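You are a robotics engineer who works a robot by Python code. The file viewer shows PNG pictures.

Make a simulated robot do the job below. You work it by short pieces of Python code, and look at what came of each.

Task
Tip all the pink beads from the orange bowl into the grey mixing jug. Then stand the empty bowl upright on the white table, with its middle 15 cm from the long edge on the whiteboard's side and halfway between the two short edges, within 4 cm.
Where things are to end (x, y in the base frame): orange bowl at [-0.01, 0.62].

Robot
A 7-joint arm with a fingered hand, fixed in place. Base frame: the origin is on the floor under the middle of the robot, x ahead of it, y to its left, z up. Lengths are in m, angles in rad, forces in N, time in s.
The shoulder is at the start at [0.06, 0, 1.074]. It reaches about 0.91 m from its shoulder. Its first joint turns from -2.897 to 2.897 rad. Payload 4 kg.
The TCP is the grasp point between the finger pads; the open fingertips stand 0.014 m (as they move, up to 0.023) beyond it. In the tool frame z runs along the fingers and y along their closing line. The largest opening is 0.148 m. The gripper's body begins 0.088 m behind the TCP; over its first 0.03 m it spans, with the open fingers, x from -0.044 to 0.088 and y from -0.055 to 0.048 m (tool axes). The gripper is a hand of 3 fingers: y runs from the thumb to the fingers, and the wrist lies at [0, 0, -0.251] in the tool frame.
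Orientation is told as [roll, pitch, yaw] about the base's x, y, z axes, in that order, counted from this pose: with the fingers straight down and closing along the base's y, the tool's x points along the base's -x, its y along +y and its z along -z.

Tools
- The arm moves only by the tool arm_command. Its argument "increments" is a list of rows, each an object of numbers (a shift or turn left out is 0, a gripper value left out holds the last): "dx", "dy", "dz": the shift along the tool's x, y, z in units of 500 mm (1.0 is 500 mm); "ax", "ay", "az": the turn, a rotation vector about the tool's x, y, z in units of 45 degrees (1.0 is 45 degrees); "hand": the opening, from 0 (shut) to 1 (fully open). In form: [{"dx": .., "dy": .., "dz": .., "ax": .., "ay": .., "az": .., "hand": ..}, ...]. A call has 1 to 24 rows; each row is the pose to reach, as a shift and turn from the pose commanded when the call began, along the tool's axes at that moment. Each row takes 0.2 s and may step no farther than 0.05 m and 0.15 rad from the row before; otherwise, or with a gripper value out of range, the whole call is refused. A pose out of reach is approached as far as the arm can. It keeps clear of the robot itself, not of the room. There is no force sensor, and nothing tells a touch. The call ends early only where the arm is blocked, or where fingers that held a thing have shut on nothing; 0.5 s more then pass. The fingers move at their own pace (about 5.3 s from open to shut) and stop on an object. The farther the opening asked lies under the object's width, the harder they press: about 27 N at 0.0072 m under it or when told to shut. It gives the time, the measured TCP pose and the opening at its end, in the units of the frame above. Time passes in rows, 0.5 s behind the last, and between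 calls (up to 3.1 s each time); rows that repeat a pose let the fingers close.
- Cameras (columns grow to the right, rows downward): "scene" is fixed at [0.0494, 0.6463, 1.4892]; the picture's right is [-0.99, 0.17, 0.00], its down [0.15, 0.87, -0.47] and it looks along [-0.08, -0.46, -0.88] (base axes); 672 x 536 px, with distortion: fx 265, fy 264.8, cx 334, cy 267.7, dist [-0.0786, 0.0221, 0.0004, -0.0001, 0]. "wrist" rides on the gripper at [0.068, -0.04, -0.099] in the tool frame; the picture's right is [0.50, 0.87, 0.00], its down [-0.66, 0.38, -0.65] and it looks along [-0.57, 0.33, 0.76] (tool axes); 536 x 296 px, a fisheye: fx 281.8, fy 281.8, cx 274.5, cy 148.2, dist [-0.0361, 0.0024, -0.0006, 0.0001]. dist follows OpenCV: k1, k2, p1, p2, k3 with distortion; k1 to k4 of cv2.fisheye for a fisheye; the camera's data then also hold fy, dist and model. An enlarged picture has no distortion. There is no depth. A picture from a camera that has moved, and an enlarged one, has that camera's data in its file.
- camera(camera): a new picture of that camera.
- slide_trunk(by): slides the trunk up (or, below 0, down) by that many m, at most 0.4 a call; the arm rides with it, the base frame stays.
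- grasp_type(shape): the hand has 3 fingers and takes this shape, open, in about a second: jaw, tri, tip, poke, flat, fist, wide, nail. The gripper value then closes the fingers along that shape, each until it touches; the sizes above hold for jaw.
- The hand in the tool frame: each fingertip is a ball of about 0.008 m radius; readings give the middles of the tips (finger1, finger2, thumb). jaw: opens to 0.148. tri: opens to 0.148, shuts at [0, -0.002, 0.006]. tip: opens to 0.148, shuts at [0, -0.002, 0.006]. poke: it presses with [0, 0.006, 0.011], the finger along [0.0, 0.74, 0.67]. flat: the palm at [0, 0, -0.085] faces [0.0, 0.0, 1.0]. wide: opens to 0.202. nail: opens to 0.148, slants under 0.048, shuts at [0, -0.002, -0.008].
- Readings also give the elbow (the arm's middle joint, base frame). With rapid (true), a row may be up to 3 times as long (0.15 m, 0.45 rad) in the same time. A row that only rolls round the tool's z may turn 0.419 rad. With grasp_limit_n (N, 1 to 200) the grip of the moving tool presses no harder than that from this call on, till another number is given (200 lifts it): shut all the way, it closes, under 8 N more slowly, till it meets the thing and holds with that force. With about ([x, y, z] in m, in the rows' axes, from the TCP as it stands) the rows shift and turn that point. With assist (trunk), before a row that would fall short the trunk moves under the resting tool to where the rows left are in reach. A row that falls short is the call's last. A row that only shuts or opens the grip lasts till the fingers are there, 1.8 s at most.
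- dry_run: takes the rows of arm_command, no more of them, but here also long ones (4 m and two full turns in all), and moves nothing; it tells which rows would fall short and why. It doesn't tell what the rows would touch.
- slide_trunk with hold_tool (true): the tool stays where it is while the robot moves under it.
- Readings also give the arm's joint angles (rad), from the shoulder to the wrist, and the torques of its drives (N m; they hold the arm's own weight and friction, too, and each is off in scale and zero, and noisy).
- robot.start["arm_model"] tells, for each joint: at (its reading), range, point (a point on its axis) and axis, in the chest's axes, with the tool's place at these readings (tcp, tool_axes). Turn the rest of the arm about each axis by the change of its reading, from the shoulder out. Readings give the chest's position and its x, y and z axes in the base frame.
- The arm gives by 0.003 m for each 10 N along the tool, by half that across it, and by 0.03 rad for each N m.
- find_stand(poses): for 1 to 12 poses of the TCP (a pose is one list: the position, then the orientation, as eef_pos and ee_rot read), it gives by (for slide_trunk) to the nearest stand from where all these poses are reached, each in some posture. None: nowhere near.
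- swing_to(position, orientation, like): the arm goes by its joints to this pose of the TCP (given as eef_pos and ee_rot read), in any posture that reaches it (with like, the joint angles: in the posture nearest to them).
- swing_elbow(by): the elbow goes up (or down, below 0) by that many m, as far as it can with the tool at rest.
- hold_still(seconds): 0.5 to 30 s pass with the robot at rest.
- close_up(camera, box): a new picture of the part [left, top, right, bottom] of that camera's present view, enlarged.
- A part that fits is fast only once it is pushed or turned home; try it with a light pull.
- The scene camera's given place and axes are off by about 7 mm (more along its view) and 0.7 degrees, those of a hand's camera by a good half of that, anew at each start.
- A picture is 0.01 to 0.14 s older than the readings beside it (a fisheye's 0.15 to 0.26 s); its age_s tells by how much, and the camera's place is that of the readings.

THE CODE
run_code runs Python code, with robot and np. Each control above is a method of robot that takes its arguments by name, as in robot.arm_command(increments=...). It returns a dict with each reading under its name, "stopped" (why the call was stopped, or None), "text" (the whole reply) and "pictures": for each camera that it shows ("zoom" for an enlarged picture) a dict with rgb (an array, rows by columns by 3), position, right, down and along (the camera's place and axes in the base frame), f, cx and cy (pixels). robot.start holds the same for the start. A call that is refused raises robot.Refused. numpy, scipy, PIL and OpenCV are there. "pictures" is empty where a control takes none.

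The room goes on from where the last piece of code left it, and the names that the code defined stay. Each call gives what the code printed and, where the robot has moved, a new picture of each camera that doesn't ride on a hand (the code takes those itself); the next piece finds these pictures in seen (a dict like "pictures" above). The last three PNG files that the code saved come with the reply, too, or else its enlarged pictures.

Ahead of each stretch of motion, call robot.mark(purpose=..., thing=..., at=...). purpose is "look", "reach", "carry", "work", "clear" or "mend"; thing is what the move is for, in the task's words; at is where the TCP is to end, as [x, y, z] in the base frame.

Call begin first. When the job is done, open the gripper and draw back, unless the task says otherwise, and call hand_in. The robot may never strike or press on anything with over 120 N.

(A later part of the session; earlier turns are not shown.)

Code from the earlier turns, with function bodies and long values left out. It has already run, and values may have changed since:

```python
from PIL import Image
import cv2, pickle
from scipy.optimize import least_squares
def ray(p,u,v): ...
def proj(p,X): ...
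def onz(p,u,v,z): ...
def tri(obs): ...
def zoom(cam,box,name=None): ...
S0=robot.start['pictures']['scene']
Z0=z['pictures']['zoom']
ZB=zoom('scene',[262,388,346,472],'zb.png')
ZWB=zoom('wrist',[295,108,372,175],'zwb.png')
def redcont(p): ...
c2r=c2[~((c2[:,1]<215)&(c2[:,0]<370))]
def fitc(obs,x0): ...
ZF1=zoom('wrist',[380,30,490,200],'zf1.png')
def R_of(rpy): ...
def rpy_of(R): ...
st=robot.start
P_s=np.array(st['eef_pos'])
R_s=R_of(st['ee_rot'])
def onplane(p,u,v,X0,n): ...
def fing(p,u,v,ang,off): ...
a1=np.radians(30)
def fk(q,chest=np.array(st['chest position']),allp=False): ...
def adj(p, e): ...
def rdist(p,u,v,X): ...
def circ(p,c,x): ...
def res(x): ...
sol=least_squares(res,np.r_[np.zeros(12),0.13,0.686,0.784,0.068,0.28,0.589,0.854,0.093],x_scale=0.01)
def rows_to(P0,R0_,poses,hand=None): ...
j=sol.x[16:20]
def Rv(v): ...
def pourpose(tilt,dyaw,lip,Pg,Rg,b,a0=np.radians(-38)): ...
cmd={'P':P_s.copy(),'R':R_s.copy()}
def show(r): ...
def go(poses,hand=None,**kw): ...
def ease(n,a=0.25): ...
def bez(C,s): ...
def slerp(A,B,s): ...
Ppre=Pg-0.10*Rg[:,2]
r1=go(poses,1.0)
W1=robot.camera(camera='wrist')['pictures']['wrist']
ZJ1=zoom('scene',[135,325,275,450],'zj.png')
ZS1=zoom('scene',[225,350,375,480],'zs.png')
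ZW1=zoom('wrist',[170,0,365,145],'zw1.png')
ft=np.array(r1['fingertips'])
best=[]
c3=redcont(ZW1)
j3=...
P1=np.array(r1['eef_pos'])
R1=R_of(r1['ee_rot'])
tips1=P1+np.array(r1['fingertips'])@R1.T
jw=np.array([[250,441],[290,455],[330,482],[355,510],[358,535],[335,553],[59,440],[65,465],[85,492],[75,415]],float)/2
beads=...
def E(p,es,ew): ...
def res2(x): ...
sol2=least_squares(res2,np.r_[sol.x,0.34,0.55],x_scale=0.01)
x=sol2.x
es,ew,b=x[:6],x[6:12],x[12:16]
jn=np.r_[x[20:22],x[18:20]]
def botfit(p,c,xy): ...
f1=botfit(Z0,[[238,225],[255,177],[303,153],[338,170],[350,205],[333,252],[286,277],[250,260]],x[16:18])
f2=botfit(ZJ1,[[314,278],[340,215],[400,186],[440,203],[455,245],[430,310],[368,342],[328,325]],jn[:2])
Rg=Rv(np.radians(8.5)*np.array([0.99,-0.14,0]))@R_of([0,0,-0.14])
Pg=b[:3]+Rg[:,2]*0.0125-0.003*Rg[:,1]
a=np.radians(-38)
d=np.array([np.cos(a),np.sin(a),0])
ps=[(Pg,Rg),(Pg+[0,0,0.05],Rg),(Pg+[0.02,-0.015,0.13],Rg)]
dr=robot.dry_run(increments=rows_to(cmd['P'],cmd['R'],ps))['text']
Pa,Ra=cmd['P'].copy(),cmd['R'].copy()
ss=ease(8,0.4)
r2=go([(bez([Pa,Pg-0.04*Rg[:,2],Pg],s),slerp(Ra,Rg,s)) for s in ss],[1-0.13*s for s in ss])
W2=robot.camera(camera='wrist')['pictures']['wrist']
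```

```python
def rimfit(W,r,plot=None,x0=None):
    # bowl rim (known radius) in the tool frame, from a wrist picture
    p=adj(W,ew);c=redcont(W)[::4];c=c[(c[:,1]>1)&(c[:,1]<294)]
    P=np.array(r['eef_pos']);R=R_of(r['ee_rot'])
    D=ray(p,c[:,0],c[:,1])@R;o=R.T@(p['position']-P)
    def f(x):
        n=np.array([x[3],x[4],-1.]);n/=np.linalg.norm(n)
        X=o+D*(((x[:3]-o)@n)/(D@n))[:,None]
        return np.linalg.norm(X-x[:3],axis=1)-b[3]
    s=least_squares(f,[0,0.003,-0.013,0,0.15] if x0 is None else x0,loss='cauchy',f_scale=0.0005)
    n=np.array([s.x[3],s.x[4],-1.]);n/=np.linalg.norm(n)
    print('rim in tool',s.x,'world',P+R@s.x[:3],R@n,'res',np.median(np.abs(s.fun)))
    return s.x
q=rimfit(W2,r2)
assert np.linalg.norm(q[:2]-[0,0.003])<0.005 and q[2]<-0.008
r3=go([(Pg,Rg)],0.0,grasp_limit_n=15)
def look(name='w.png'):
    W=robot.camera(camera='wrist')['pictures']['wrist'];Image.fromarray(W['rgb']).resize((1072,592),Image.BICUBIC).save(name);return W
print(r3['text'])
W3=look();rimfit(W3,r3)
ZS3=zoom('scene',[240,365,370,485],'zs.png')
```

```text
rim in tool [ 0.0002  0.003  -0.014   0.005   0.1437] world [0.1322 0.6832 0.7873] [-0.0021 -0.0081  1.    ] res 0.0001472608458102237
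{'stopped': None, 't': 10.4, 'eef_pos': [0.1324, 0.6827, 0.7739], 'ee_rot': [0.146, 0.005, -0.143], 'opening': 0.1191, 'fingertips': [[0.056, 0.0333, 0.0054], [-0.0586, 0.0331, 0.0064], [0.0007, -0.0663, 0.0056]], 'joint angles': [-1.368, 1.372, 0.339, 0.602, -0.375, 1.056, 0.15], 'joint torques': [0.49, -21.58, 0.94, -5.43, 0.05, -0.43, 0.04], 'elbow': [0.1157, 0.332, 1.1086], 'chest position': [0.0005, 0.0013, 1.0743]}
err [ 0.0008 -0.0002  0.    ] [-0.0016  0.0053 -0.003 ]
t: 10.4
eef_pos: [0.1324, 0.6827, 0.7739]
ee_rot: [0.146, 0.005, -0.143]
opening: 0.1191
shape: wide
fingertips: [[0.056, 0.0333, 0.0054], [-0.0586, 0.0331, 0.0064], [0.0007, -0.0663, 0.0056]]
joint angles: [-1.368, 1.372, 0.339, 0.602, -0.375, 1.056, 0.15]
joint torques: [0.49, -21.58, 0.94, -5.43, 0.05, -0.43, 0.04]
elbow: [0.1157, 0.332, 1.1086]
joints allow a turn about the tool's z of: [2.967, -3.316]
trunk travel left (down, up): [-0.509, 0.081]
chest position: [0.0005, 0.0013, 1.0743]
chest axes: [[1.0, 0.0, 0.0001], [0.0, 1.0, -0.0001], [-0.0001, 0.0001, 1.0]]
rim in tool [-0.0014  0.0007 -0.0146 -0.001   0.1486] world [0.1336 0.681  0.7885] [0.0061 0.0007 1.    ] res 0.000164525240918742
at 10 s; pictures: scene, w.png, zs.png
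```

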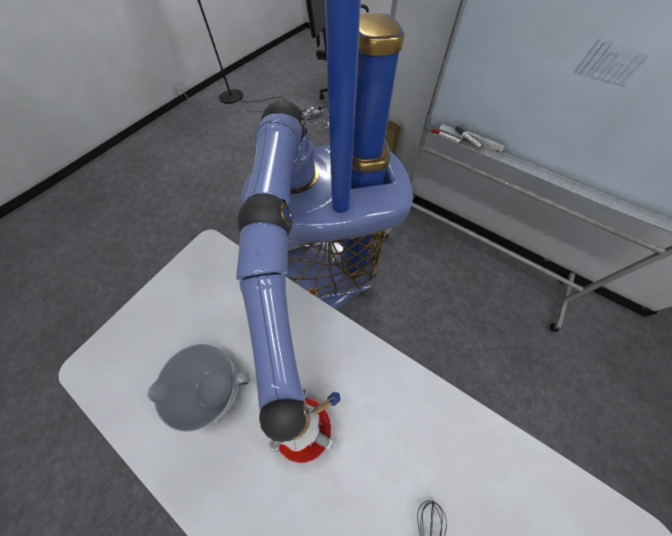

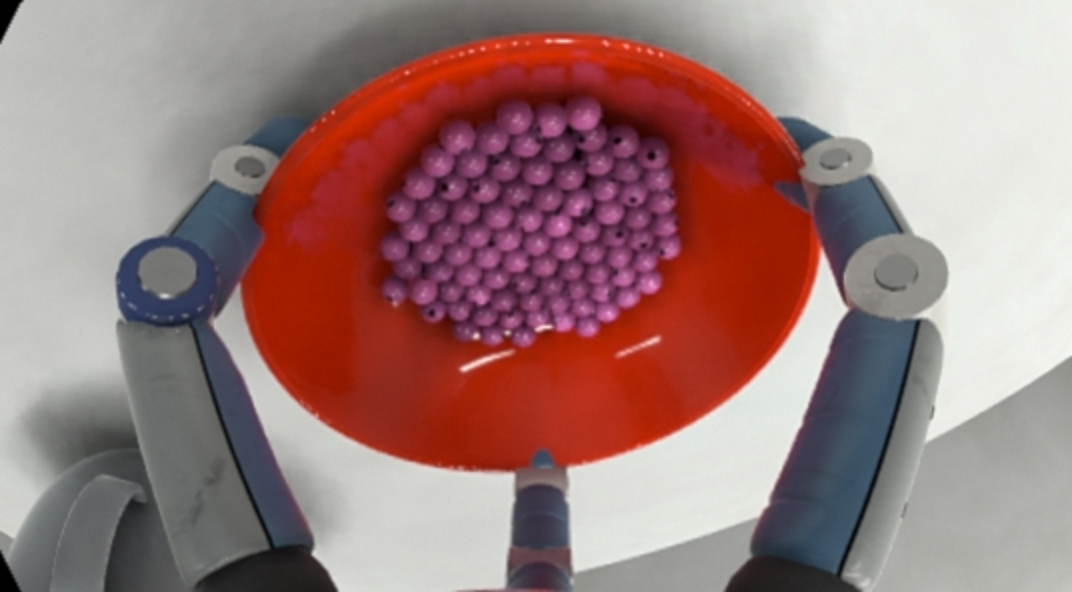

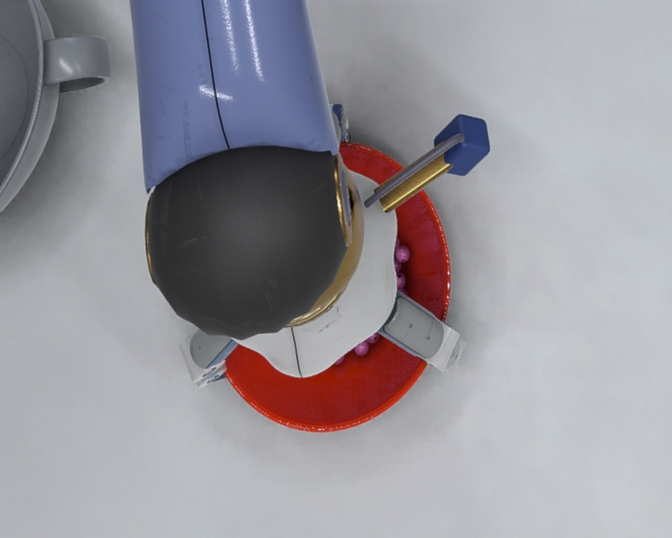

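```python
q3=rimfit(W3,r3)
bh=np.r_[Pg+Rg@q3[:3],b[3]]
ang=np.linspace(0,2*np.pi,72,endpoint=False);ring=np.stack([np.cos(ang),np.sin(ang),0*ang],1)
prof=np.array([(0.0675,0),(0.062,-0.018),(0.053,-0.034),(0.042,-0.047),(0,-0.047)])
def dens(A,n=6): return np.concatenate([np.linspace(A[i],A[i+1],n) for i in range(len(A)-1)])
bowl_t=(np.concatenate([bh[:3]+ring*r_+[0,0,z_] for r_,z_ in dens(prof)])-Pg)@Rg
fp=dens(np.array([(0.036,-0.088),(0.069,-0.05),(0.074,-0.018),(0.066,0.006)]))
fing_t=np.concatenate([np.stack([fp[:,0]*np.cos(a_),fp[:,0]*np.sin(a_),fp[:,1]],1) for a_ in np.radians([30,150,270])])
body_t=np.concatenate([ring*r_+[0,0,z_] for r_,z_ in dens(np.array([(0.055,-0.088),(0.055,-0.14),(0.045,-0.16),(0.045,-0.2),(0.052,-0.25),(0.05,-0.3)]))])
def jugpts(jn): return np.concatenate([jn[:3]+ring*jn[3],jn[:3]+np.array([[0.108,0,0],[0.1,0.01,0],[0.1,-0.01,0],[-0.105,0,0],[-0.12,0,-0.005]])])
from scipy.spatial import cKDTree
def clear(P,R,jn):
    T=cKDTree(jugpts(jn));return np.array([T.query(P+bowl_t@R.T)[0].min(),T.query(P+fing_t@R.T)[0].min()-0.011,T.query(P+body_t@R.T)[0].min()])
from scipy.interpolate import PchipInterpolator
TT=[0,15,30,45,60,75,90,100,110]
Hh=PchipInterpolator(TT,[0.072,0.056,0.040,0.027,0.018,0.015,0.016,0.03,0.052])
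Bk=PchipInterpolator(TT,[0.065,0.045,0.03,0.022,0.02,0.02,0.02,0.016,0.008])
def pp(t): return pourpose(np.radians(t),0,jn[:3]-float(Bk(t))*d+[0,0,float(Hh(t))],Pg,Rg,bh)
for t in range(0,111,10): print(t,pp(t)[0],clear(*pp(t),jn))
Pe,Re=pp(0)
poses=[(bez([Pg,Pg+[0,0,0.10],Pg+[0.0,-0.01,0.14],Pe],s),Rg) for s in ease(16,0.4)]
cl=np.array([clear(*p_,jn) for p_ in poses]).min();print(cl)
dr=robot.dry_run(increments=rows_to(cmd['P'],cmd['R'],poses+[pp(t) for t in TT[1:]]))['text'];print(dr)
assert dr.startswith('every') and cl>0.018
robot.mark(purpose='carry',thing='orange bowl',at=[float(v) for v in Pe])
r4=go(poses)
W4=look();rimfit(W4,r4)
ZJ4=zoom('scene',[135,325,305,460],'zj.png')
```

```text
rim in tool [-0.0014  0.0007 -0.0146 -0.001   0.1486] world [0.1336 0.681  0.7885] [0.0061 0.0007 1.    ] res 0.000164525240918742
0 [0.25   0.637  0.9132] [0.025  0.0359 0.1369]
10 [0.2598 0.6294 0.9148] [0.0204 0.0294 0.1297]
20 [0.2696 0.6217 0.9163] [0.018  0.0247 0.1231]
30 [0.2792 0.6143 0.9177] [0.0173 0.0216 0.1153]
40 [0.2879 0.6075 0.9199] [0.0189 0.0206 0.1051]
50 [0.2954 0.6016 0.9228] [0.0213 0.0217 0.0922]
60 [0.3028 0.5958 0.9264] [0.025  0.0249 0.0769]
70 [0.3105 0.5898 0.9312] [0.0305 0.0302 0.058 ]
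80 [0.3192 0.583  0.9364] [0.0387 0.0374 0.0391]
90 [0.3285 0.5757 0.9409] [0.0481 0.0411 0.021 ]
100 [0.3413 0.5658 0.9564] [0.0654 0.0512 0.0157]
110 [0.3572 0.5533 0.9777] [0.0828 0.0583 0.0196]
0.02500825693194701
every row is in reach
fingertips at the last pose, as now bent (base frame): [[0.376, 0.54, 1.039], [0.385, 0.607, 0.946], [0.303, 0.525, 0.952]]
{'stopped': None, 't': 13.9, 'eef_pos': [0.2513, 0.6362, 0.9125], 'ee_rot': [0.146, 0.005, -0.143], 'opening': 0.1188, 'fingertips': [[0.056, 0.0333, 0.0054], [-0.059, 0.0329, 0.0063], [0.0007, -0.0663, 0.0056]], 'joint angles': [-1.127, 1.056, 0.368, 0.819, -0.319, 1.164, -0.028], 'joint torques': [0.1, -22.15, 1.22, -5.91, 0.12, -0.12, 0.04], 'elbow': [0.1803, 0.2864, 1.2131], 'chest position': [0.0007, 0.0014, 1.0743]}
err [ 0.0013 -0.0008 -0.0007] [-0.0016  0.0053 -0.003 ]
rim in tool [-0.0006  0.0025 -0.0133  0.0011  0.146 ] world [0.2521 0.6366 0.926 ] [ 0.0037 -0.0016  1.    ] res 0.00018662097497446073
at 14 s; pictures: scene, w.png, zj.png
```

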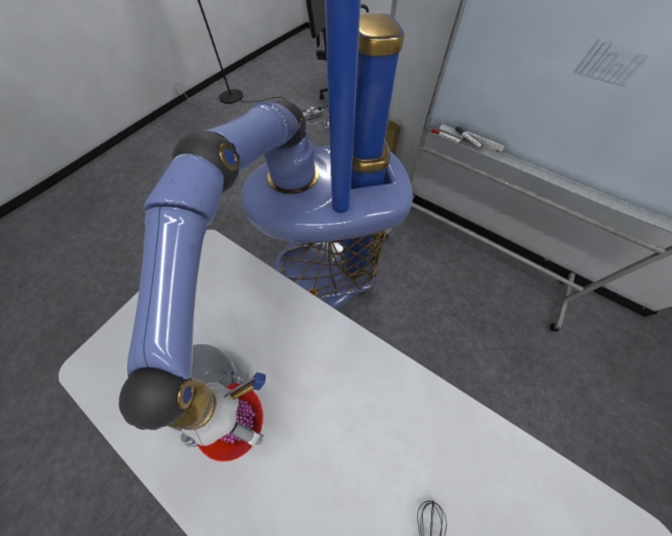

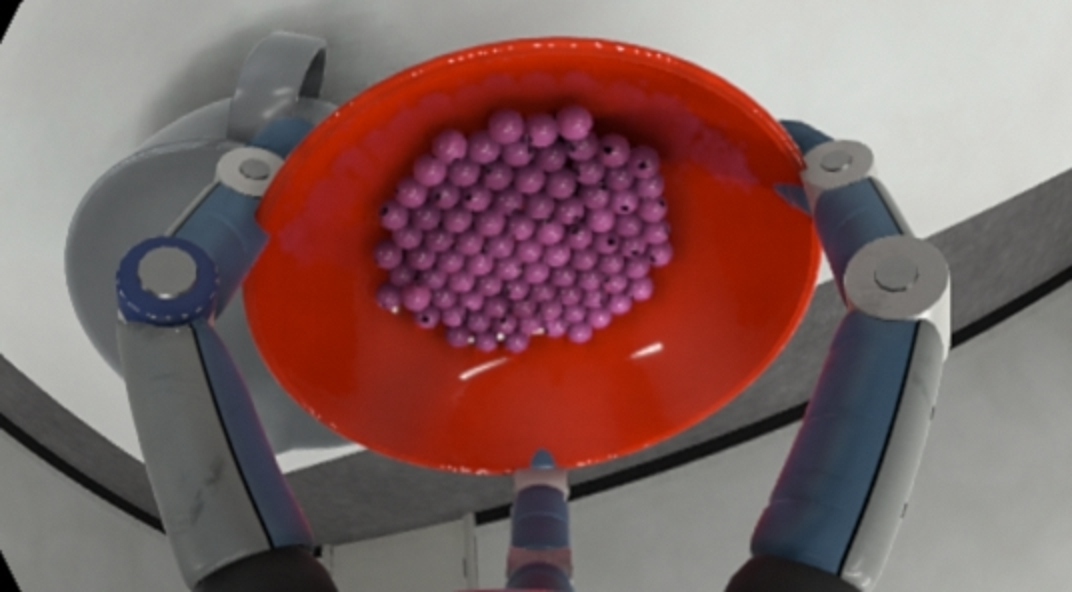

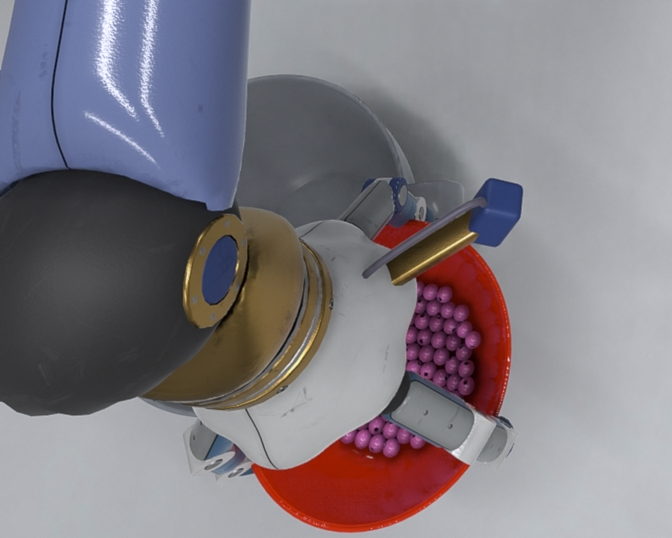

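```python
def overlay(p,e,pts,name,sc=1):
    im=cv2.resize(np.ascontiguousarray(p['rgb']),None,fx=sc,fy=sc,interpolation=cv2.INTER_CUBIC)
    pa=adj(p,e);ok=(pts-pa['position'])@pa['along']>0.01
    for u,v in proj(pa,pts[ok]): cv2.circle(im,(int((u+.5)*sc),int((v+.5)*sc)),2,(0,255,0),-1)
    Image.fromarray(im).save(name)
overlay(W4,ew,jugpts(jn),'w.png',2);overlay(ZJ4,es,jugpts(jn),'zj.png')
```

```text
at 14 s; pictures: w.png, zj.png
```

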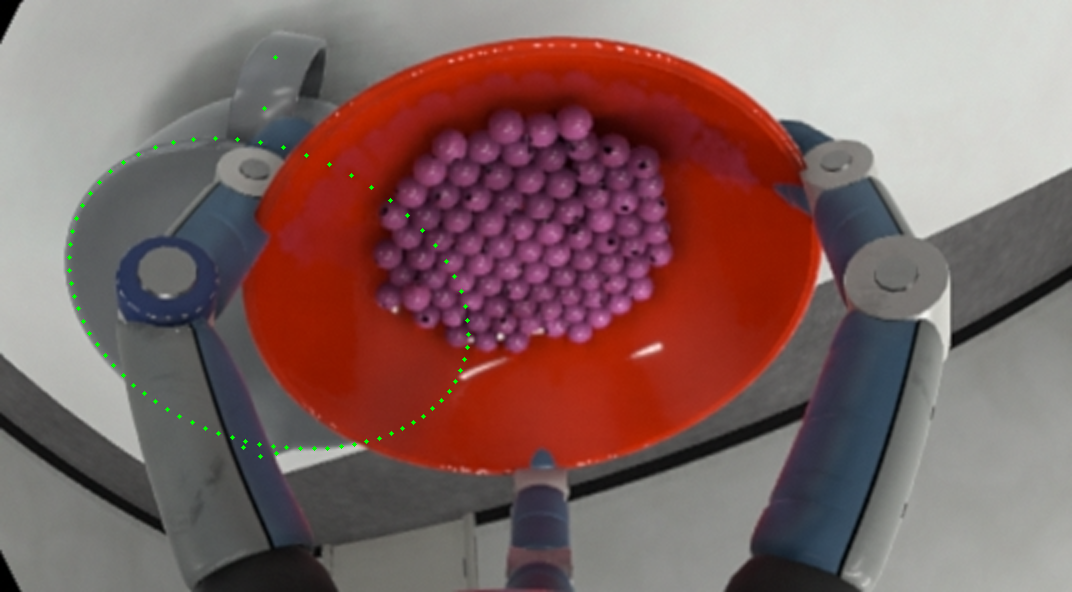

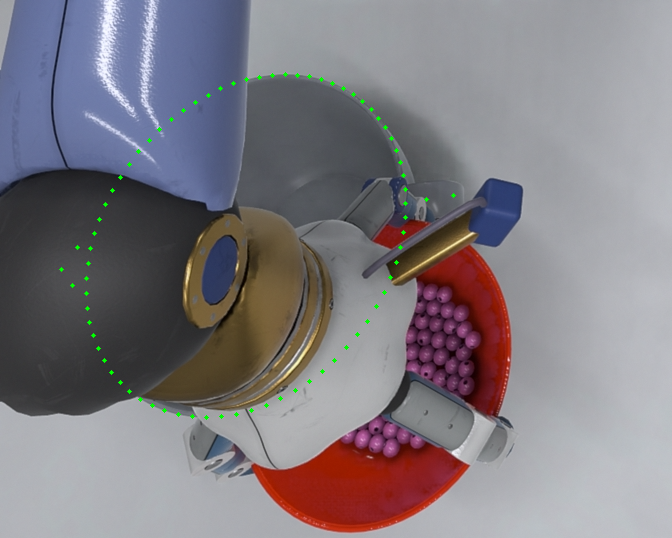

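```python
robot.mark(purpose='work',thing='pink beads from the orange bowl into the grey mixing jug',at=[float(v) for v in pp(90)[0]])
ts=np.cumsum([1.5,3,4,4.5,4.5,4.5,4.5,4,4,3.5,3,3,2.5,2.5,2,2,2]);print(ts)
r5=go([pp(t) for t in ts])
W5=look();rimfit(W5,r5)
ZJ5=zoom('scene',[110,310,290,460],'zj.png')
overlay(W5,ew,jugpts(jn),'w.png',2)
```

```text
[ 1.5  4.5  8.5 13.  17.5 22.  26.5 30.5 34.5 38.  41.  44.  46.5 49.  51.  53.  55. ]
{'stopped': None, 't': 17.8, 'eef_pos': [0.3011, 0.5981, 0.9246], 'ee_rot': [0.773, 0.79, 0.122], 'opening': 0.1182, 'fingertips': [[0.0552, 0.032, 0.0062], [-0.059, 0.0329, 0.0063], [0.0002, -0.0662, 0.0049]], 'joint angles': [-0.375, 1.262, 0.97, 1.189, 0.182, 0.869, -0.698], 'joint torques': [0.27, -19.54, 6.3, -3.04, 1.02, 0.1, 0.06], 'elbow': [0.3519, 0.1479, 1.1573], 'chest position': [0.0006, 0.0015, 1.0743]}
err [ 0.002  -0.0006  0.0003] [ 0.0033  0.0016 -0.0064]
rim in tool [-0.0023  0.001  -0.0148  0.0086  0.164 ] world [0.3119 0.5898 0.9309] [ 0.6415 -0.4989  0.5827] res 0.00810817488942192
at 18 s; pictures: scene, zj.png, w.png
```

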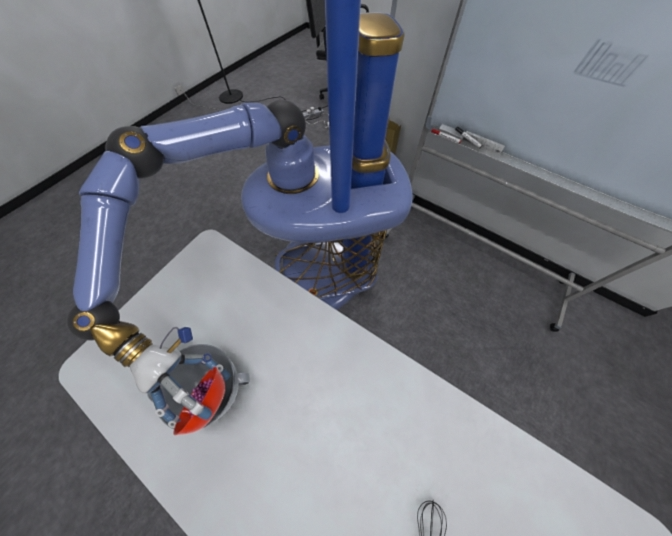

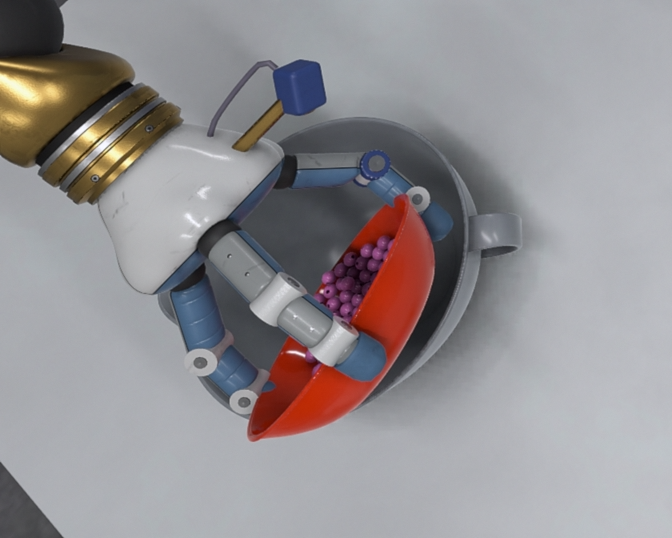

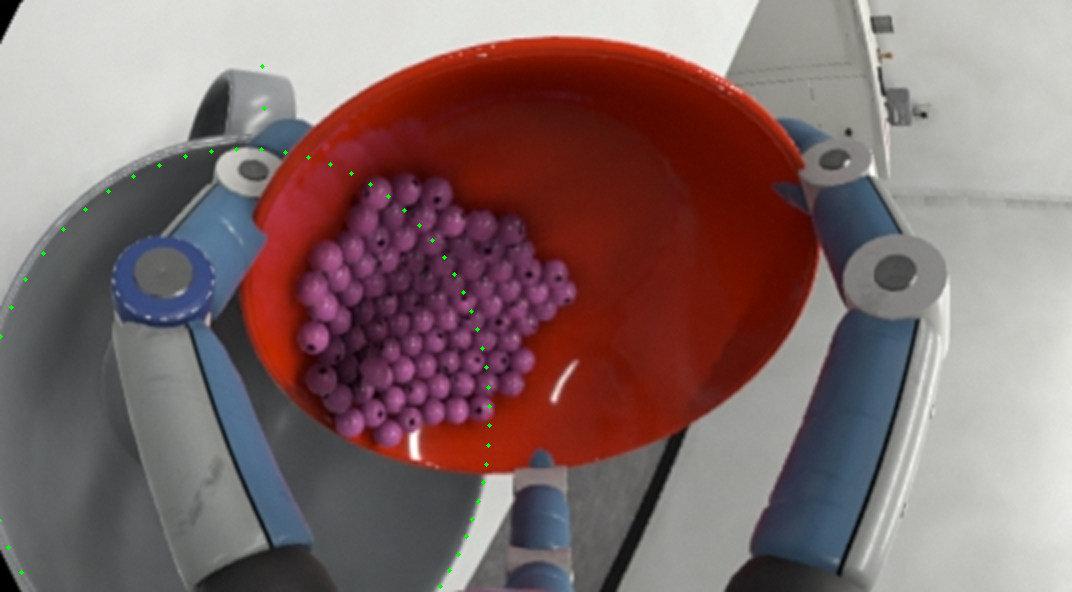

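```python
ts=55+np.cumsum(np.linspace(1.2,1.72,24));print(ts[-1])
poses=[pp(t) for t in ts]
dr=robot.dry_run(increments=rows_to(cmd['P'],cmd['R'],poses))['text'];print(dr)
assert dr.startswith('every')
r6=go(poses)
W6=look();rimfit(W6,r6)
ZJ6=zoom('scene',[100,300,290,460],'zj.png')
```

```text
90.03999999999999
every row is in reach
fingertips at the last pose, as now bent (base frame): [[0.329, 0.576, 1.005], [0.365, 0.623, 0.907], [0.283, 0.541, 0.908]]
{'stopped': None, 't': 23.3, 'eef_pos': [0.3292, 0.5763, 0.9406], 'ee_rot': [1.731, 1.047, 0.914], 'opening': 0.1182, 'fingertips': [[0.0564, 0.0338, 0.0062], [-0.059, 0.0329, 0.0063], [0.0006, -0.0657, 0.0059]], 'joint angles': [-0.264, 1.669, 1.208, 0.99, 0.377, 1.162, -0.948], 'joint torques': [0.46, -20.07, 6.28, -0.48, 1.14, 0.43, 0.04], 'elbow': [0.3744, 0.1201, 1.0293], 'chest position': [0.0007, 0.0014, 1.0743]}
err [ 0.0007  0.0006 -0.0003] [ 0.0037  0.0038 -0.0038]
rim in tool [-0.0008  0.0013 -0.0128  0.0124  0.1597] world [0.3392 0.5683 0.9396] [ 0.7872 -0.6167  0.0097] res 0.00038983196072041315
at 24 s; pictures: scene, w.png, zj.png
```

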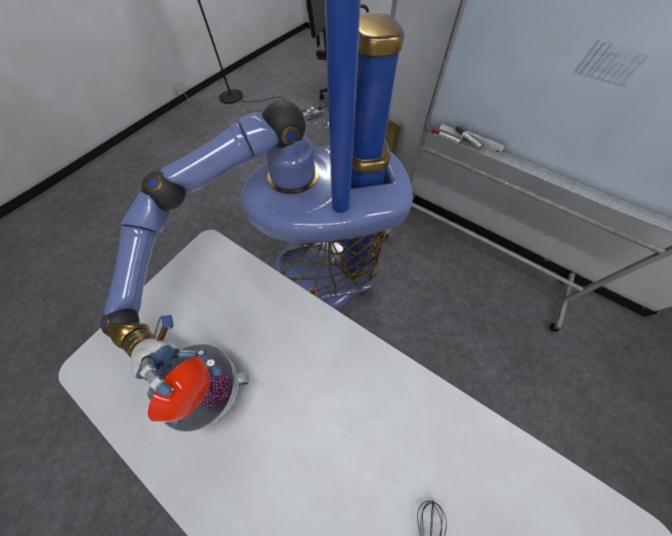

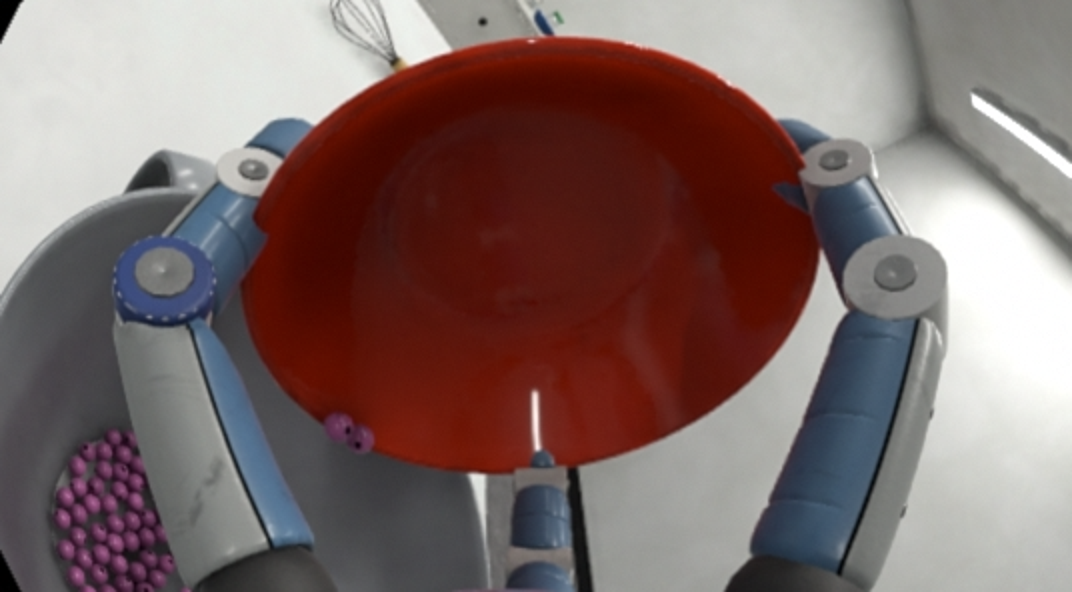

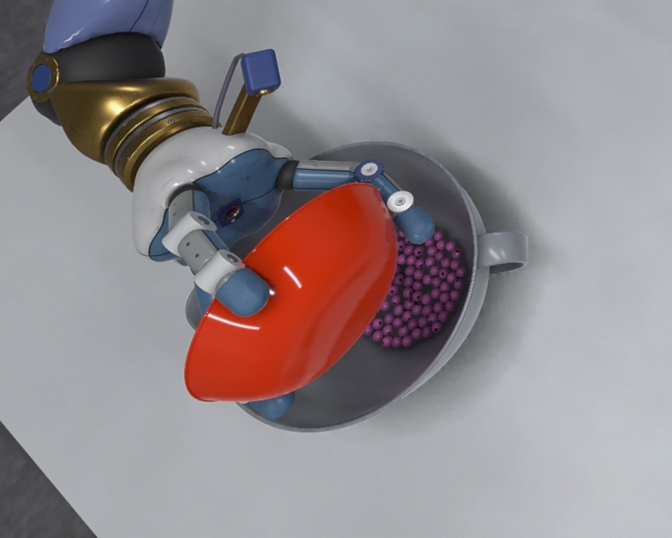

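```python
ts=90+20*ease(9,0.3)
poses=[pp(t) for t in ts]
dr=robot.dry_run(increments=rows_to(cmd['P'],cmd['R'],poses))['text'];print(dr,poses[-1][0]-0.251*poses[-1][1][:,2])
assert dr.startswith('every')
robot.mark(purpose='work',thing='pink beads from the orange bowl into the grey mixing jug',at=[float(v) for v in poses[-1][0]])
r7=go(poses)
W7=look();rimfit(W7,r7)
ZJ7=zoom('scene',[100,300,290,460],'zj.png')
```

```text
every row is in reach
fingertips at the last pose, as now bent (base frame): [[0.376, 0.541, 1.039], [0.385, 0.607, 0.946], [0.303, 0.525, 0.952]] [0.5163 0.3882 0.8754]
{'stopped': None, 't': 26.2, 'eef_pos': [0.3579, 0.554, 0.9767], 'ee_rot': [2.348, 0.95, 1.438], 'opening': 0.1182, 'fingertips': [[0.0564, 0.0338, 0.0062], [-0.059, 0.0329, 0.0063], [0.0006, -0.0657, 0.0059]], 'joint angles': [-0.281, 1.819, 1.332, 0.846, 0.506, 1.374, -0.955], 'joint torques': [0.34, -19.35, 5.85, 0.41, 1.07, 0.52, 0.05], 'elbow': [0.3613, 0.1231, 0.9859], 'chest position': [0.0007, 0.0014, 1.0743]}
err [ 0.0007  0.0007 -0.001 ] [ 0.001  -0.0005 -0.0042]
rim in tool [-0.002   0.0022 -0.0096 -0.022   0.1278] world [0.3658 0.5498 0.972 ] [ 0.7254 -0.5806 -0.3697] res 0.006288636150614806
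at 27 s; pictures: scene, w.png, zj.png
```

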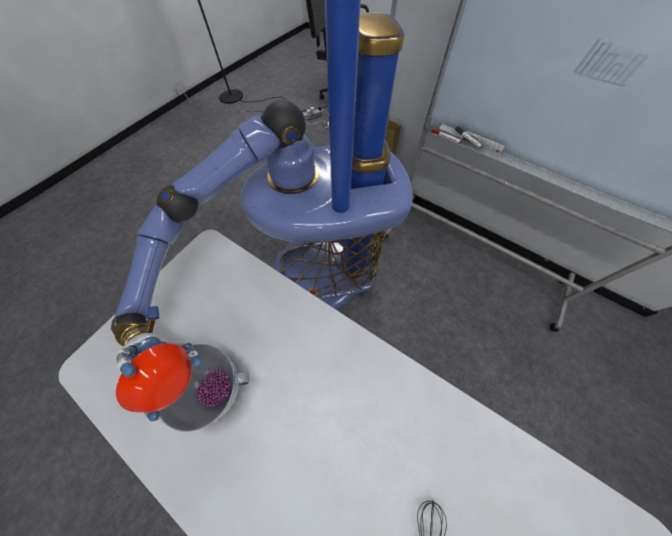

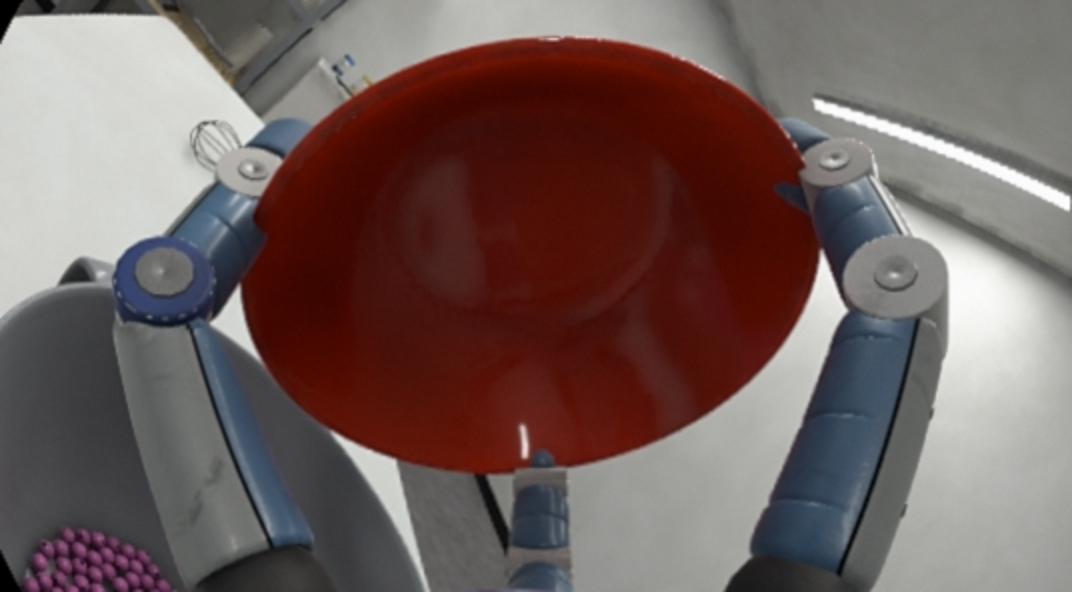

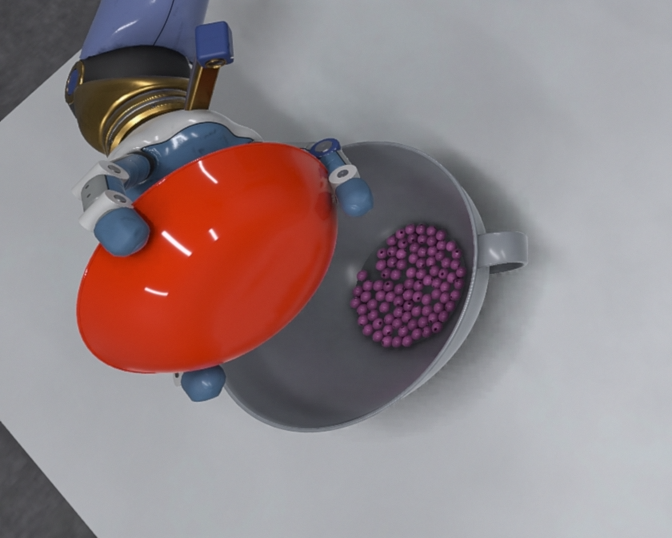

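```python
Pp=np.array([-0.011,0.6196,0.7735])
Pa,Ra=cmd['P'].copy(),cmd['R'].copy()
sr=np.r_[ease(18,0.18),np.ones(6)];sp=ease(24,0.35)
Pab=Pp+[0,0,0.015]
poses=[(bez([Pa,Pa+[-0.11,0.05,0.02],Pab+[0.02,0,0.15],Pab],s),slerp(Ra,Rg,u)) for s,u in zip(sp,sr)]
cl=np.array([clear(*p_,jn) for p_ in poses]);print(cl.min(0))
print(np.linalg.norm(np.diff([Pa]+[p for p,_ in poses],axis=0),axis=1).max(),np.diff(np.r_[0,sr]).max()*np.radians(110))
dr=robot.dry_run(increments=rows_to(Pa,Ra,poses))['text'];print(dr)
assert dr.startswith('every') and cl.min()>0.018
robot.mark(purpose='carry',thing='orange bowl',at=[float(v) for v in Pp])
r8=go(poses)
W8=look();q8=rimfit(W8,r8)
```

```text
[0.0636 0.0601 0.0219]
0.03185282048041381 0.13007196322450973
every row is in reach
fingertips at the last pose, as now bent (base frame): [[-0.061, 0.662, 0.788], [0.053, 0.646, 0.788], [-0.02, 0.557, 0.773]]
{'stopped': None, 't': 32.4, 'eef_pos': [-0.0101, 0.6192, 0.7868], 'ee_rot': [0.147, 0.005, -0.146], 'opening': 0.1183, 'fingertips': [[0.0564, 0.0338, 0.0062], [-0.059, 0.0329, 0.0063], [0.0006, -0.0657, 0.0059]], 'joint angles': [-1.59, 1.066, 0.195, 1.18, -0.288, 0.778, 0.442], 'joint torques': [0.01, -21.54, 0.57, -5.34, 0.01, -0.16, 0.09], 'elbow': [0.0475, 0.3124, 1.2017], 'chest position': [0.0005, 0.0007, 1.0719]}
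err [ 0.0009 -0.0004 -0.0017] [-0.0006  0.0052 -0.006 ]
rim in tool [-0.0011  0.0015 -0.0151 -0.0012  0.1568] world [-0.009   0.6183  0.802 ] [0.0074 0.0075 0.9999] res 0.00018966472252322092
at 32 s; pictures: scene, w.png
```

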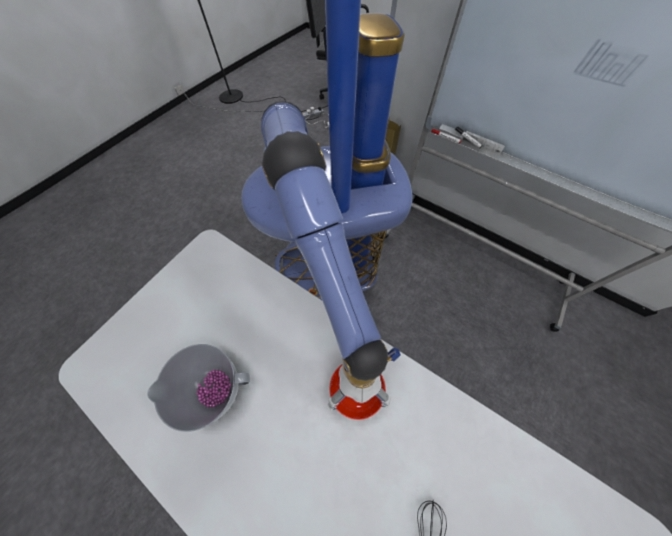

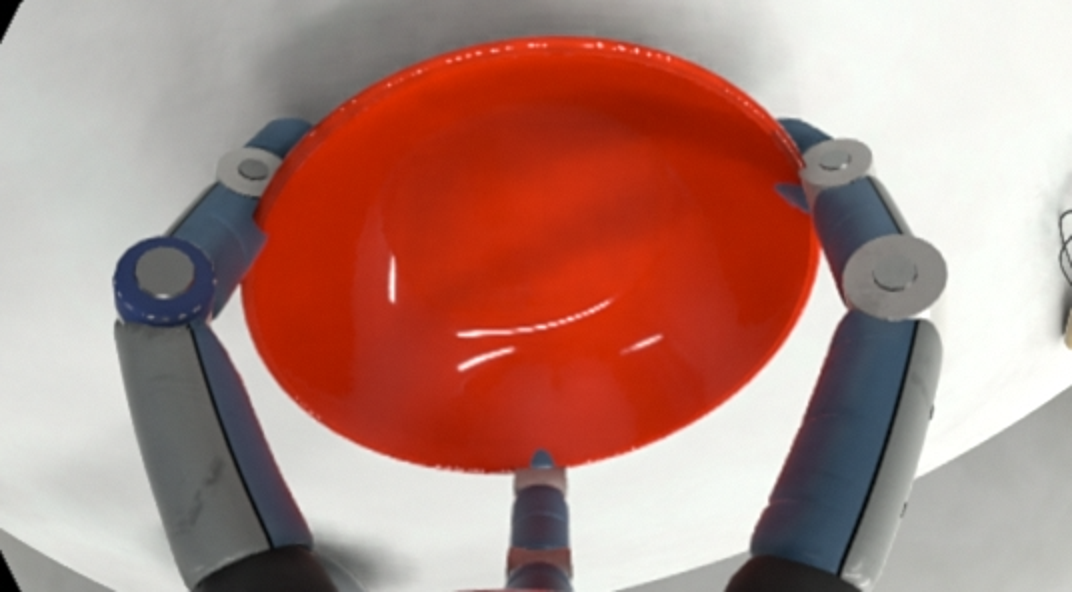

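```python
Pa=cmd['P'].copy()
r9=go([(Pa+[0,0,-0.0143*s],Rg) for s in (0.35,0.7,0.9,1.0)])
W9=look('w9.png');q9=rimfit(W9,r9)
assert abs(r9['eef_pos'][2]-0.773)<0.002
Pup=cmd['P']-0.16*Rg[:,2]+[0,-0.03,0]
robot.mark(purpose='clear',thing='orange bowl',at=[float(v) for v in Pup])
r10=go([(cmd['P'],Rg)],0.87)
W10=look();q10=rimfit(W10,r10)
```

```text
{'stopped': None, 't': 33.7, 'eef_pos': [-0.01, 0.6211, 0.7749], 'ee_rot': [0.147, 0.005, -0.146], 'opening': 0.1183, 'fingertips': [[0.0564, 0.0338, 0.0062], [-0.059, 0.0329, 0.0063], [0.0006, -0.0657, 0.0059]], 'joint angles': [-1.593, 1.093, 0.192, 1.166, -0.291, 0.764, 0.443], 'joint torques': [0.43, -21.4, 0.82, -5.13, 0.07, -0.12, 0.03], 'elbow': [0.0454, 0.3157, 1.1959], 'chest position': [0.0005, 0.0007, 1.0719]}
err [0.001  0.0015 0.0007] [-0.0006  0.0052 -0.006 ]
rim in tool [-0.0006  0.0014 -0.015  -0.0015  0.1571] world [-0.0094  0.6202  0.79  ] [0.0077 0.0078 0.9999] res 0.00018157572898164914
{'stopped': None, 't': 35.8, 'eef_pos': [-0.01, 0.6211, 0.7751], 'ee_rot': [0.147, 0.005, -0.146], 'opening': 0.1757, 'fingertips': [[0.0831, 0.048, -0.003], [-0.0838, 0.0473, -0.0028], [0.0002, -0.0963, -0.0029]], 'joint angles': [-1.593, 1.093, 0.192, 1.166, -0.291, 0.764, 0.443], 'joint torques': [0.53, -20.65, 0.78, -5.37, 0.06, -0.05, 0.04], 'elbow': [0.0454, 0.3157, 1.1959], 'chest position': [0.0005, 0.0007, 1.0719]}
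err [0.001  0.0015 0.0009] [-0.0006  0.0052 -0.006 ]
rim in tool [-0.0004  0.0018 -0.0133  0.0035  0.1432] world [-0.0096  0.6208  0.7885] [ 0.0008 -0.0049  1.    ] res 0.00018977109275958304
at 36 s; pictures: scene, w9.png, w.png
```

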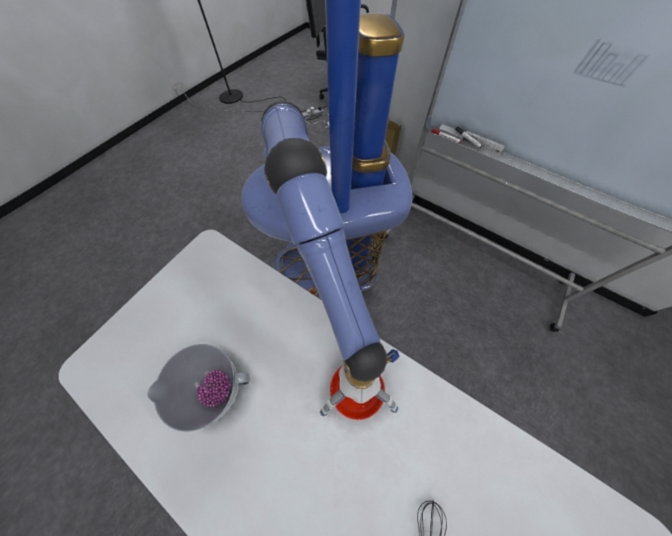

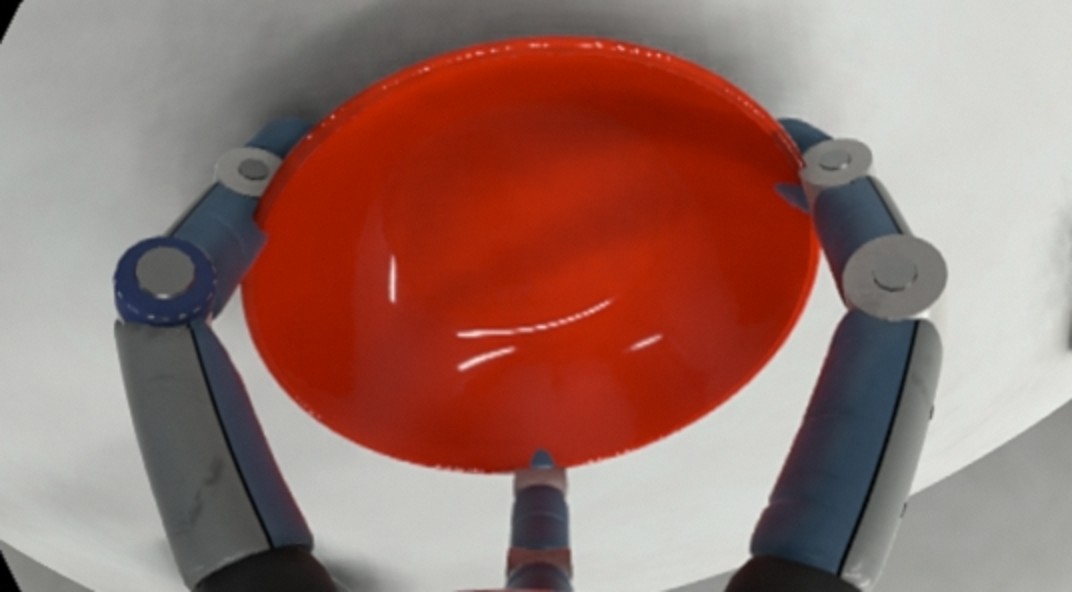

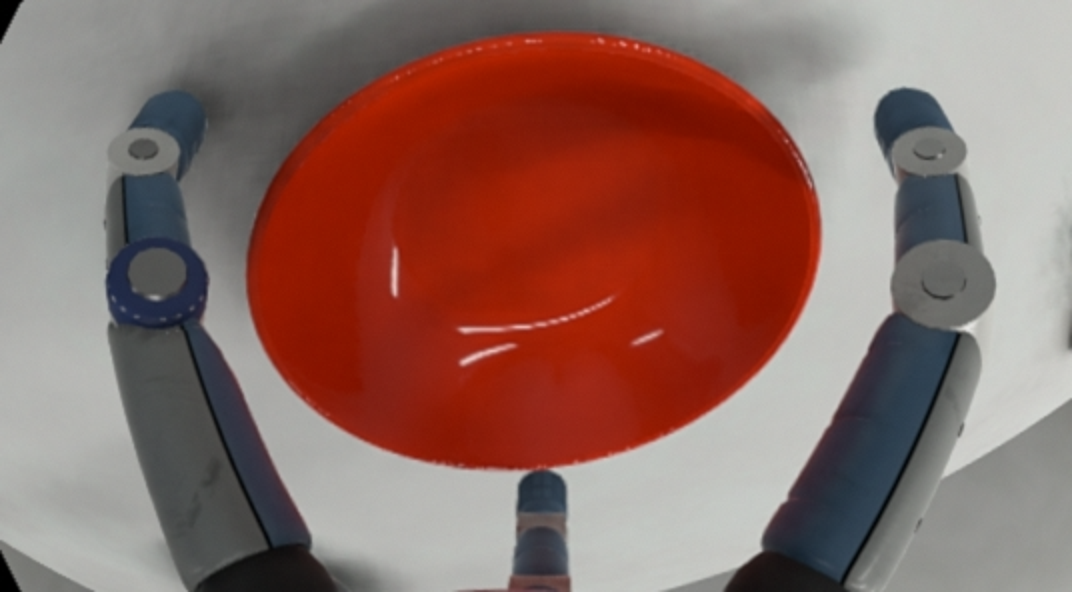

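```python
Pa=cmd['P'].copy();Pup=Pa+[0,-0.10,0.20]
poses=[(bez([Pa,Pa-0.12*Rg[:,2],Pup],s),Rg) for s in ease(10,0.4)]
dr=robot.dry_run(increments=rows_to(Pa,Rg,poses))['text'];print(dr)
assert dr.startswith('every')
robot.mark(purpose='clear',thing='orange bowl',at=[float(v) for v in Pup])
r11=go(poses)
ZA=zoom('scene',[50,220,450,535],'za.png')
ZJ=zoom('scene',[185,358,245,418],'zj.png')
W11=look()
ZBf=zoom('scene',[318,352,398,432]);cf=redcont(ZBf)
print(least_squares(lambda v:circ(adj(ZBf,es),cf,[v[0],v[1],b[2],b[3]]),[-0.01,0.62],loss='cauchy',f_scale=0.001).x)
A=onz(adj(S0,es),[300,600],[286,482],0.742)[:,:2];t=(A[1]-A[0])/np.linalg.norm(A[1]-A[0]);print('from edge',(np.array([-0.0096,0.6208])-A[0])@[t[1],-t[0]])
```

```text
every row is in reach
fingertips at the last pose, as now bent (base frame): [[-0.086, 0.579, 0.985], [0.079, 0.555, 0.984], [-0.024, 0.426, 0.963]]
{'stopped': None, 't': 38.2, 'eef_pos': [-0.011, 0.5205, 0.975], 'ee_rot': [0.149, 0.005, -0.146], 'opening': 0.175, 'fingertips': [[0.0831, 0.048, -0.003], [-0.0828, 0.0475, -0.0022], [0.0002, -0.0963, -0.0029]], 'joint angles': [-1.527, 0.504, 0.267, 1.6, -0.213, 0.918, 0.447], 'joint torques': [0.59, -15.6, 0.77, -5.58, 0.1, 0.01, 0.07], 'elbow': [0.0586, 0.1924, 1.3496], 'chest position': [0.0005, 0.0007, 1.0719]}
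err [0.     0.0009 0.0008] [ 0.0014  0.0049 -0.006 ]
[-0.0096  0.6208]
from edge 0.14988498442229736
at 38 s; pictures: scene, za.png, zj.png, w.png
```

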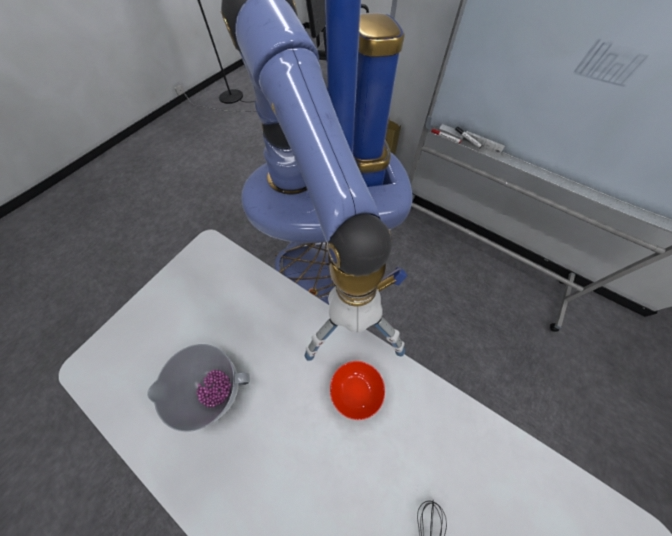

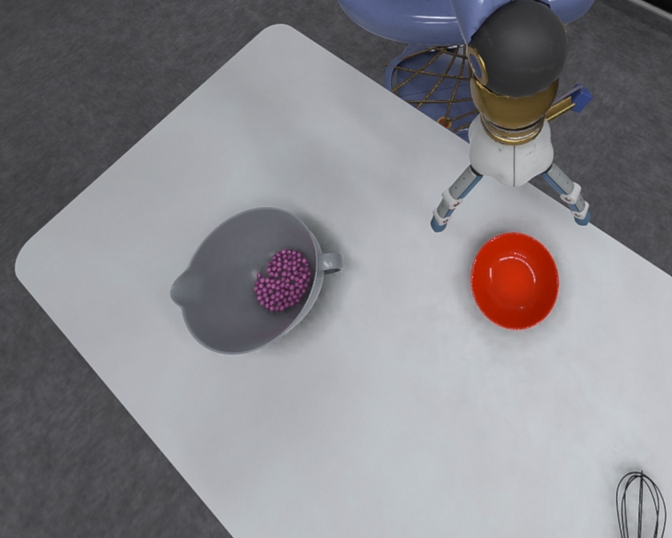

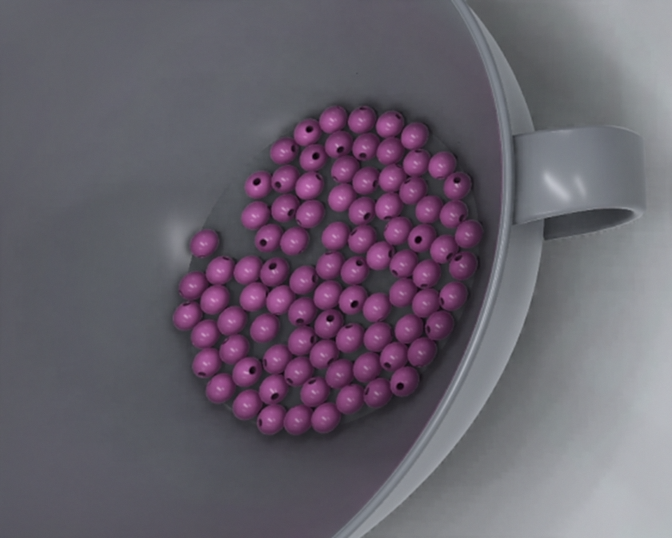

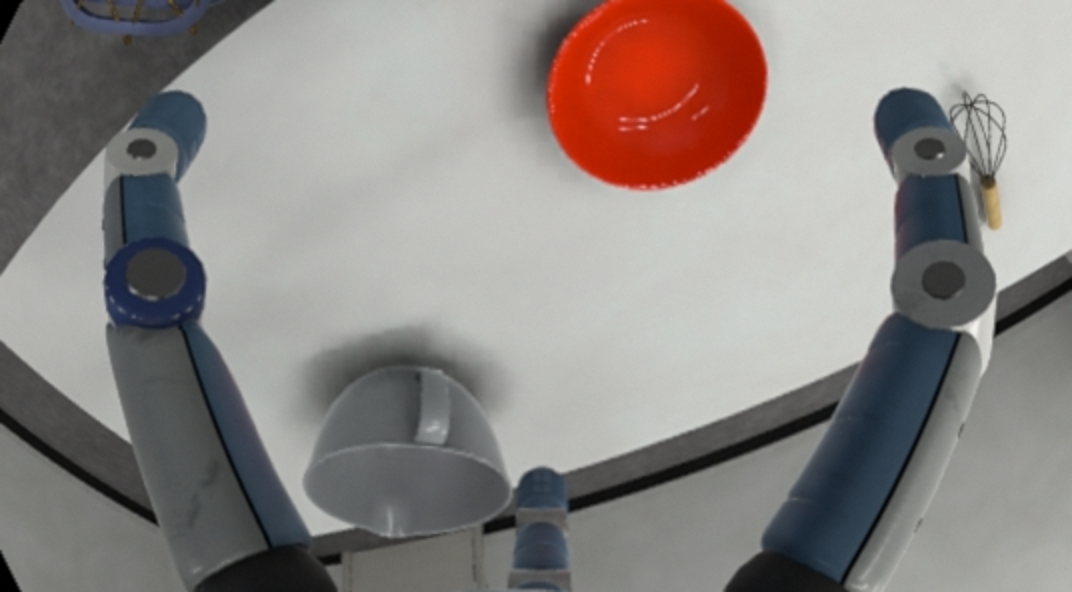

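```python
def count(p,rr,name):
    im=np.ascontiguousarray(p['rgb']).copy();a=im.astype(np.float32)
    g=np.clip(np.minimum(a[...,0],a[...,2])-a[...,1],0,None)
    gg=cv2.GaussianBlur(a[...,0]*(g>12),(0,0),1.2).astype(np.uint8)
    c=cv2.HoughCircles(gg,cv2.HOUGH_GRADIENT,1,rr*1.35,param1=50,param2=9,minRadius=int(rr*0.8),maxRadius=int(rr*1.25))[0]
    c=[k for k in c if cv2.GaussianBlur(g,(0,0),3)[int(k[1]),int(k[0])]>20]
    for k in c: cv2.circle(im,(int(k[0]),int(k[1])),3,(0,255,0),-1)
    Image.fromarray(im[90:450,160:500]).resize((850,900),Image.BICUBIC).save(name);return len(c)
print(count(ZB,10.5,'c0.png'),count(ZJ,14,'c1.png'))
j0=x[16:20];Rg1=Rv(np.radians(9)*np.array([0.99,-0.14,0]))@R_of([0,0,-0.14]);best=[]
for s in np.linspace(0,1,200):
    T=bez([P_s,Ppre+[-0.03,-0.05,0.13],Ppre],s)+ft@slerp(R_s,Rg1,min(1,s*1.15)).T
    best.append(cKDTree(jugpts(j0)).query(T)[0]-0.009)
print(np.min(best,0),np.linalg.norm(jn[:2]-j0[:2]))
```

```text
87 88
[0.188  0.0504 0.0537] 0.08260555102766977
at 38 s; pictures: c0.png, c1.png
```

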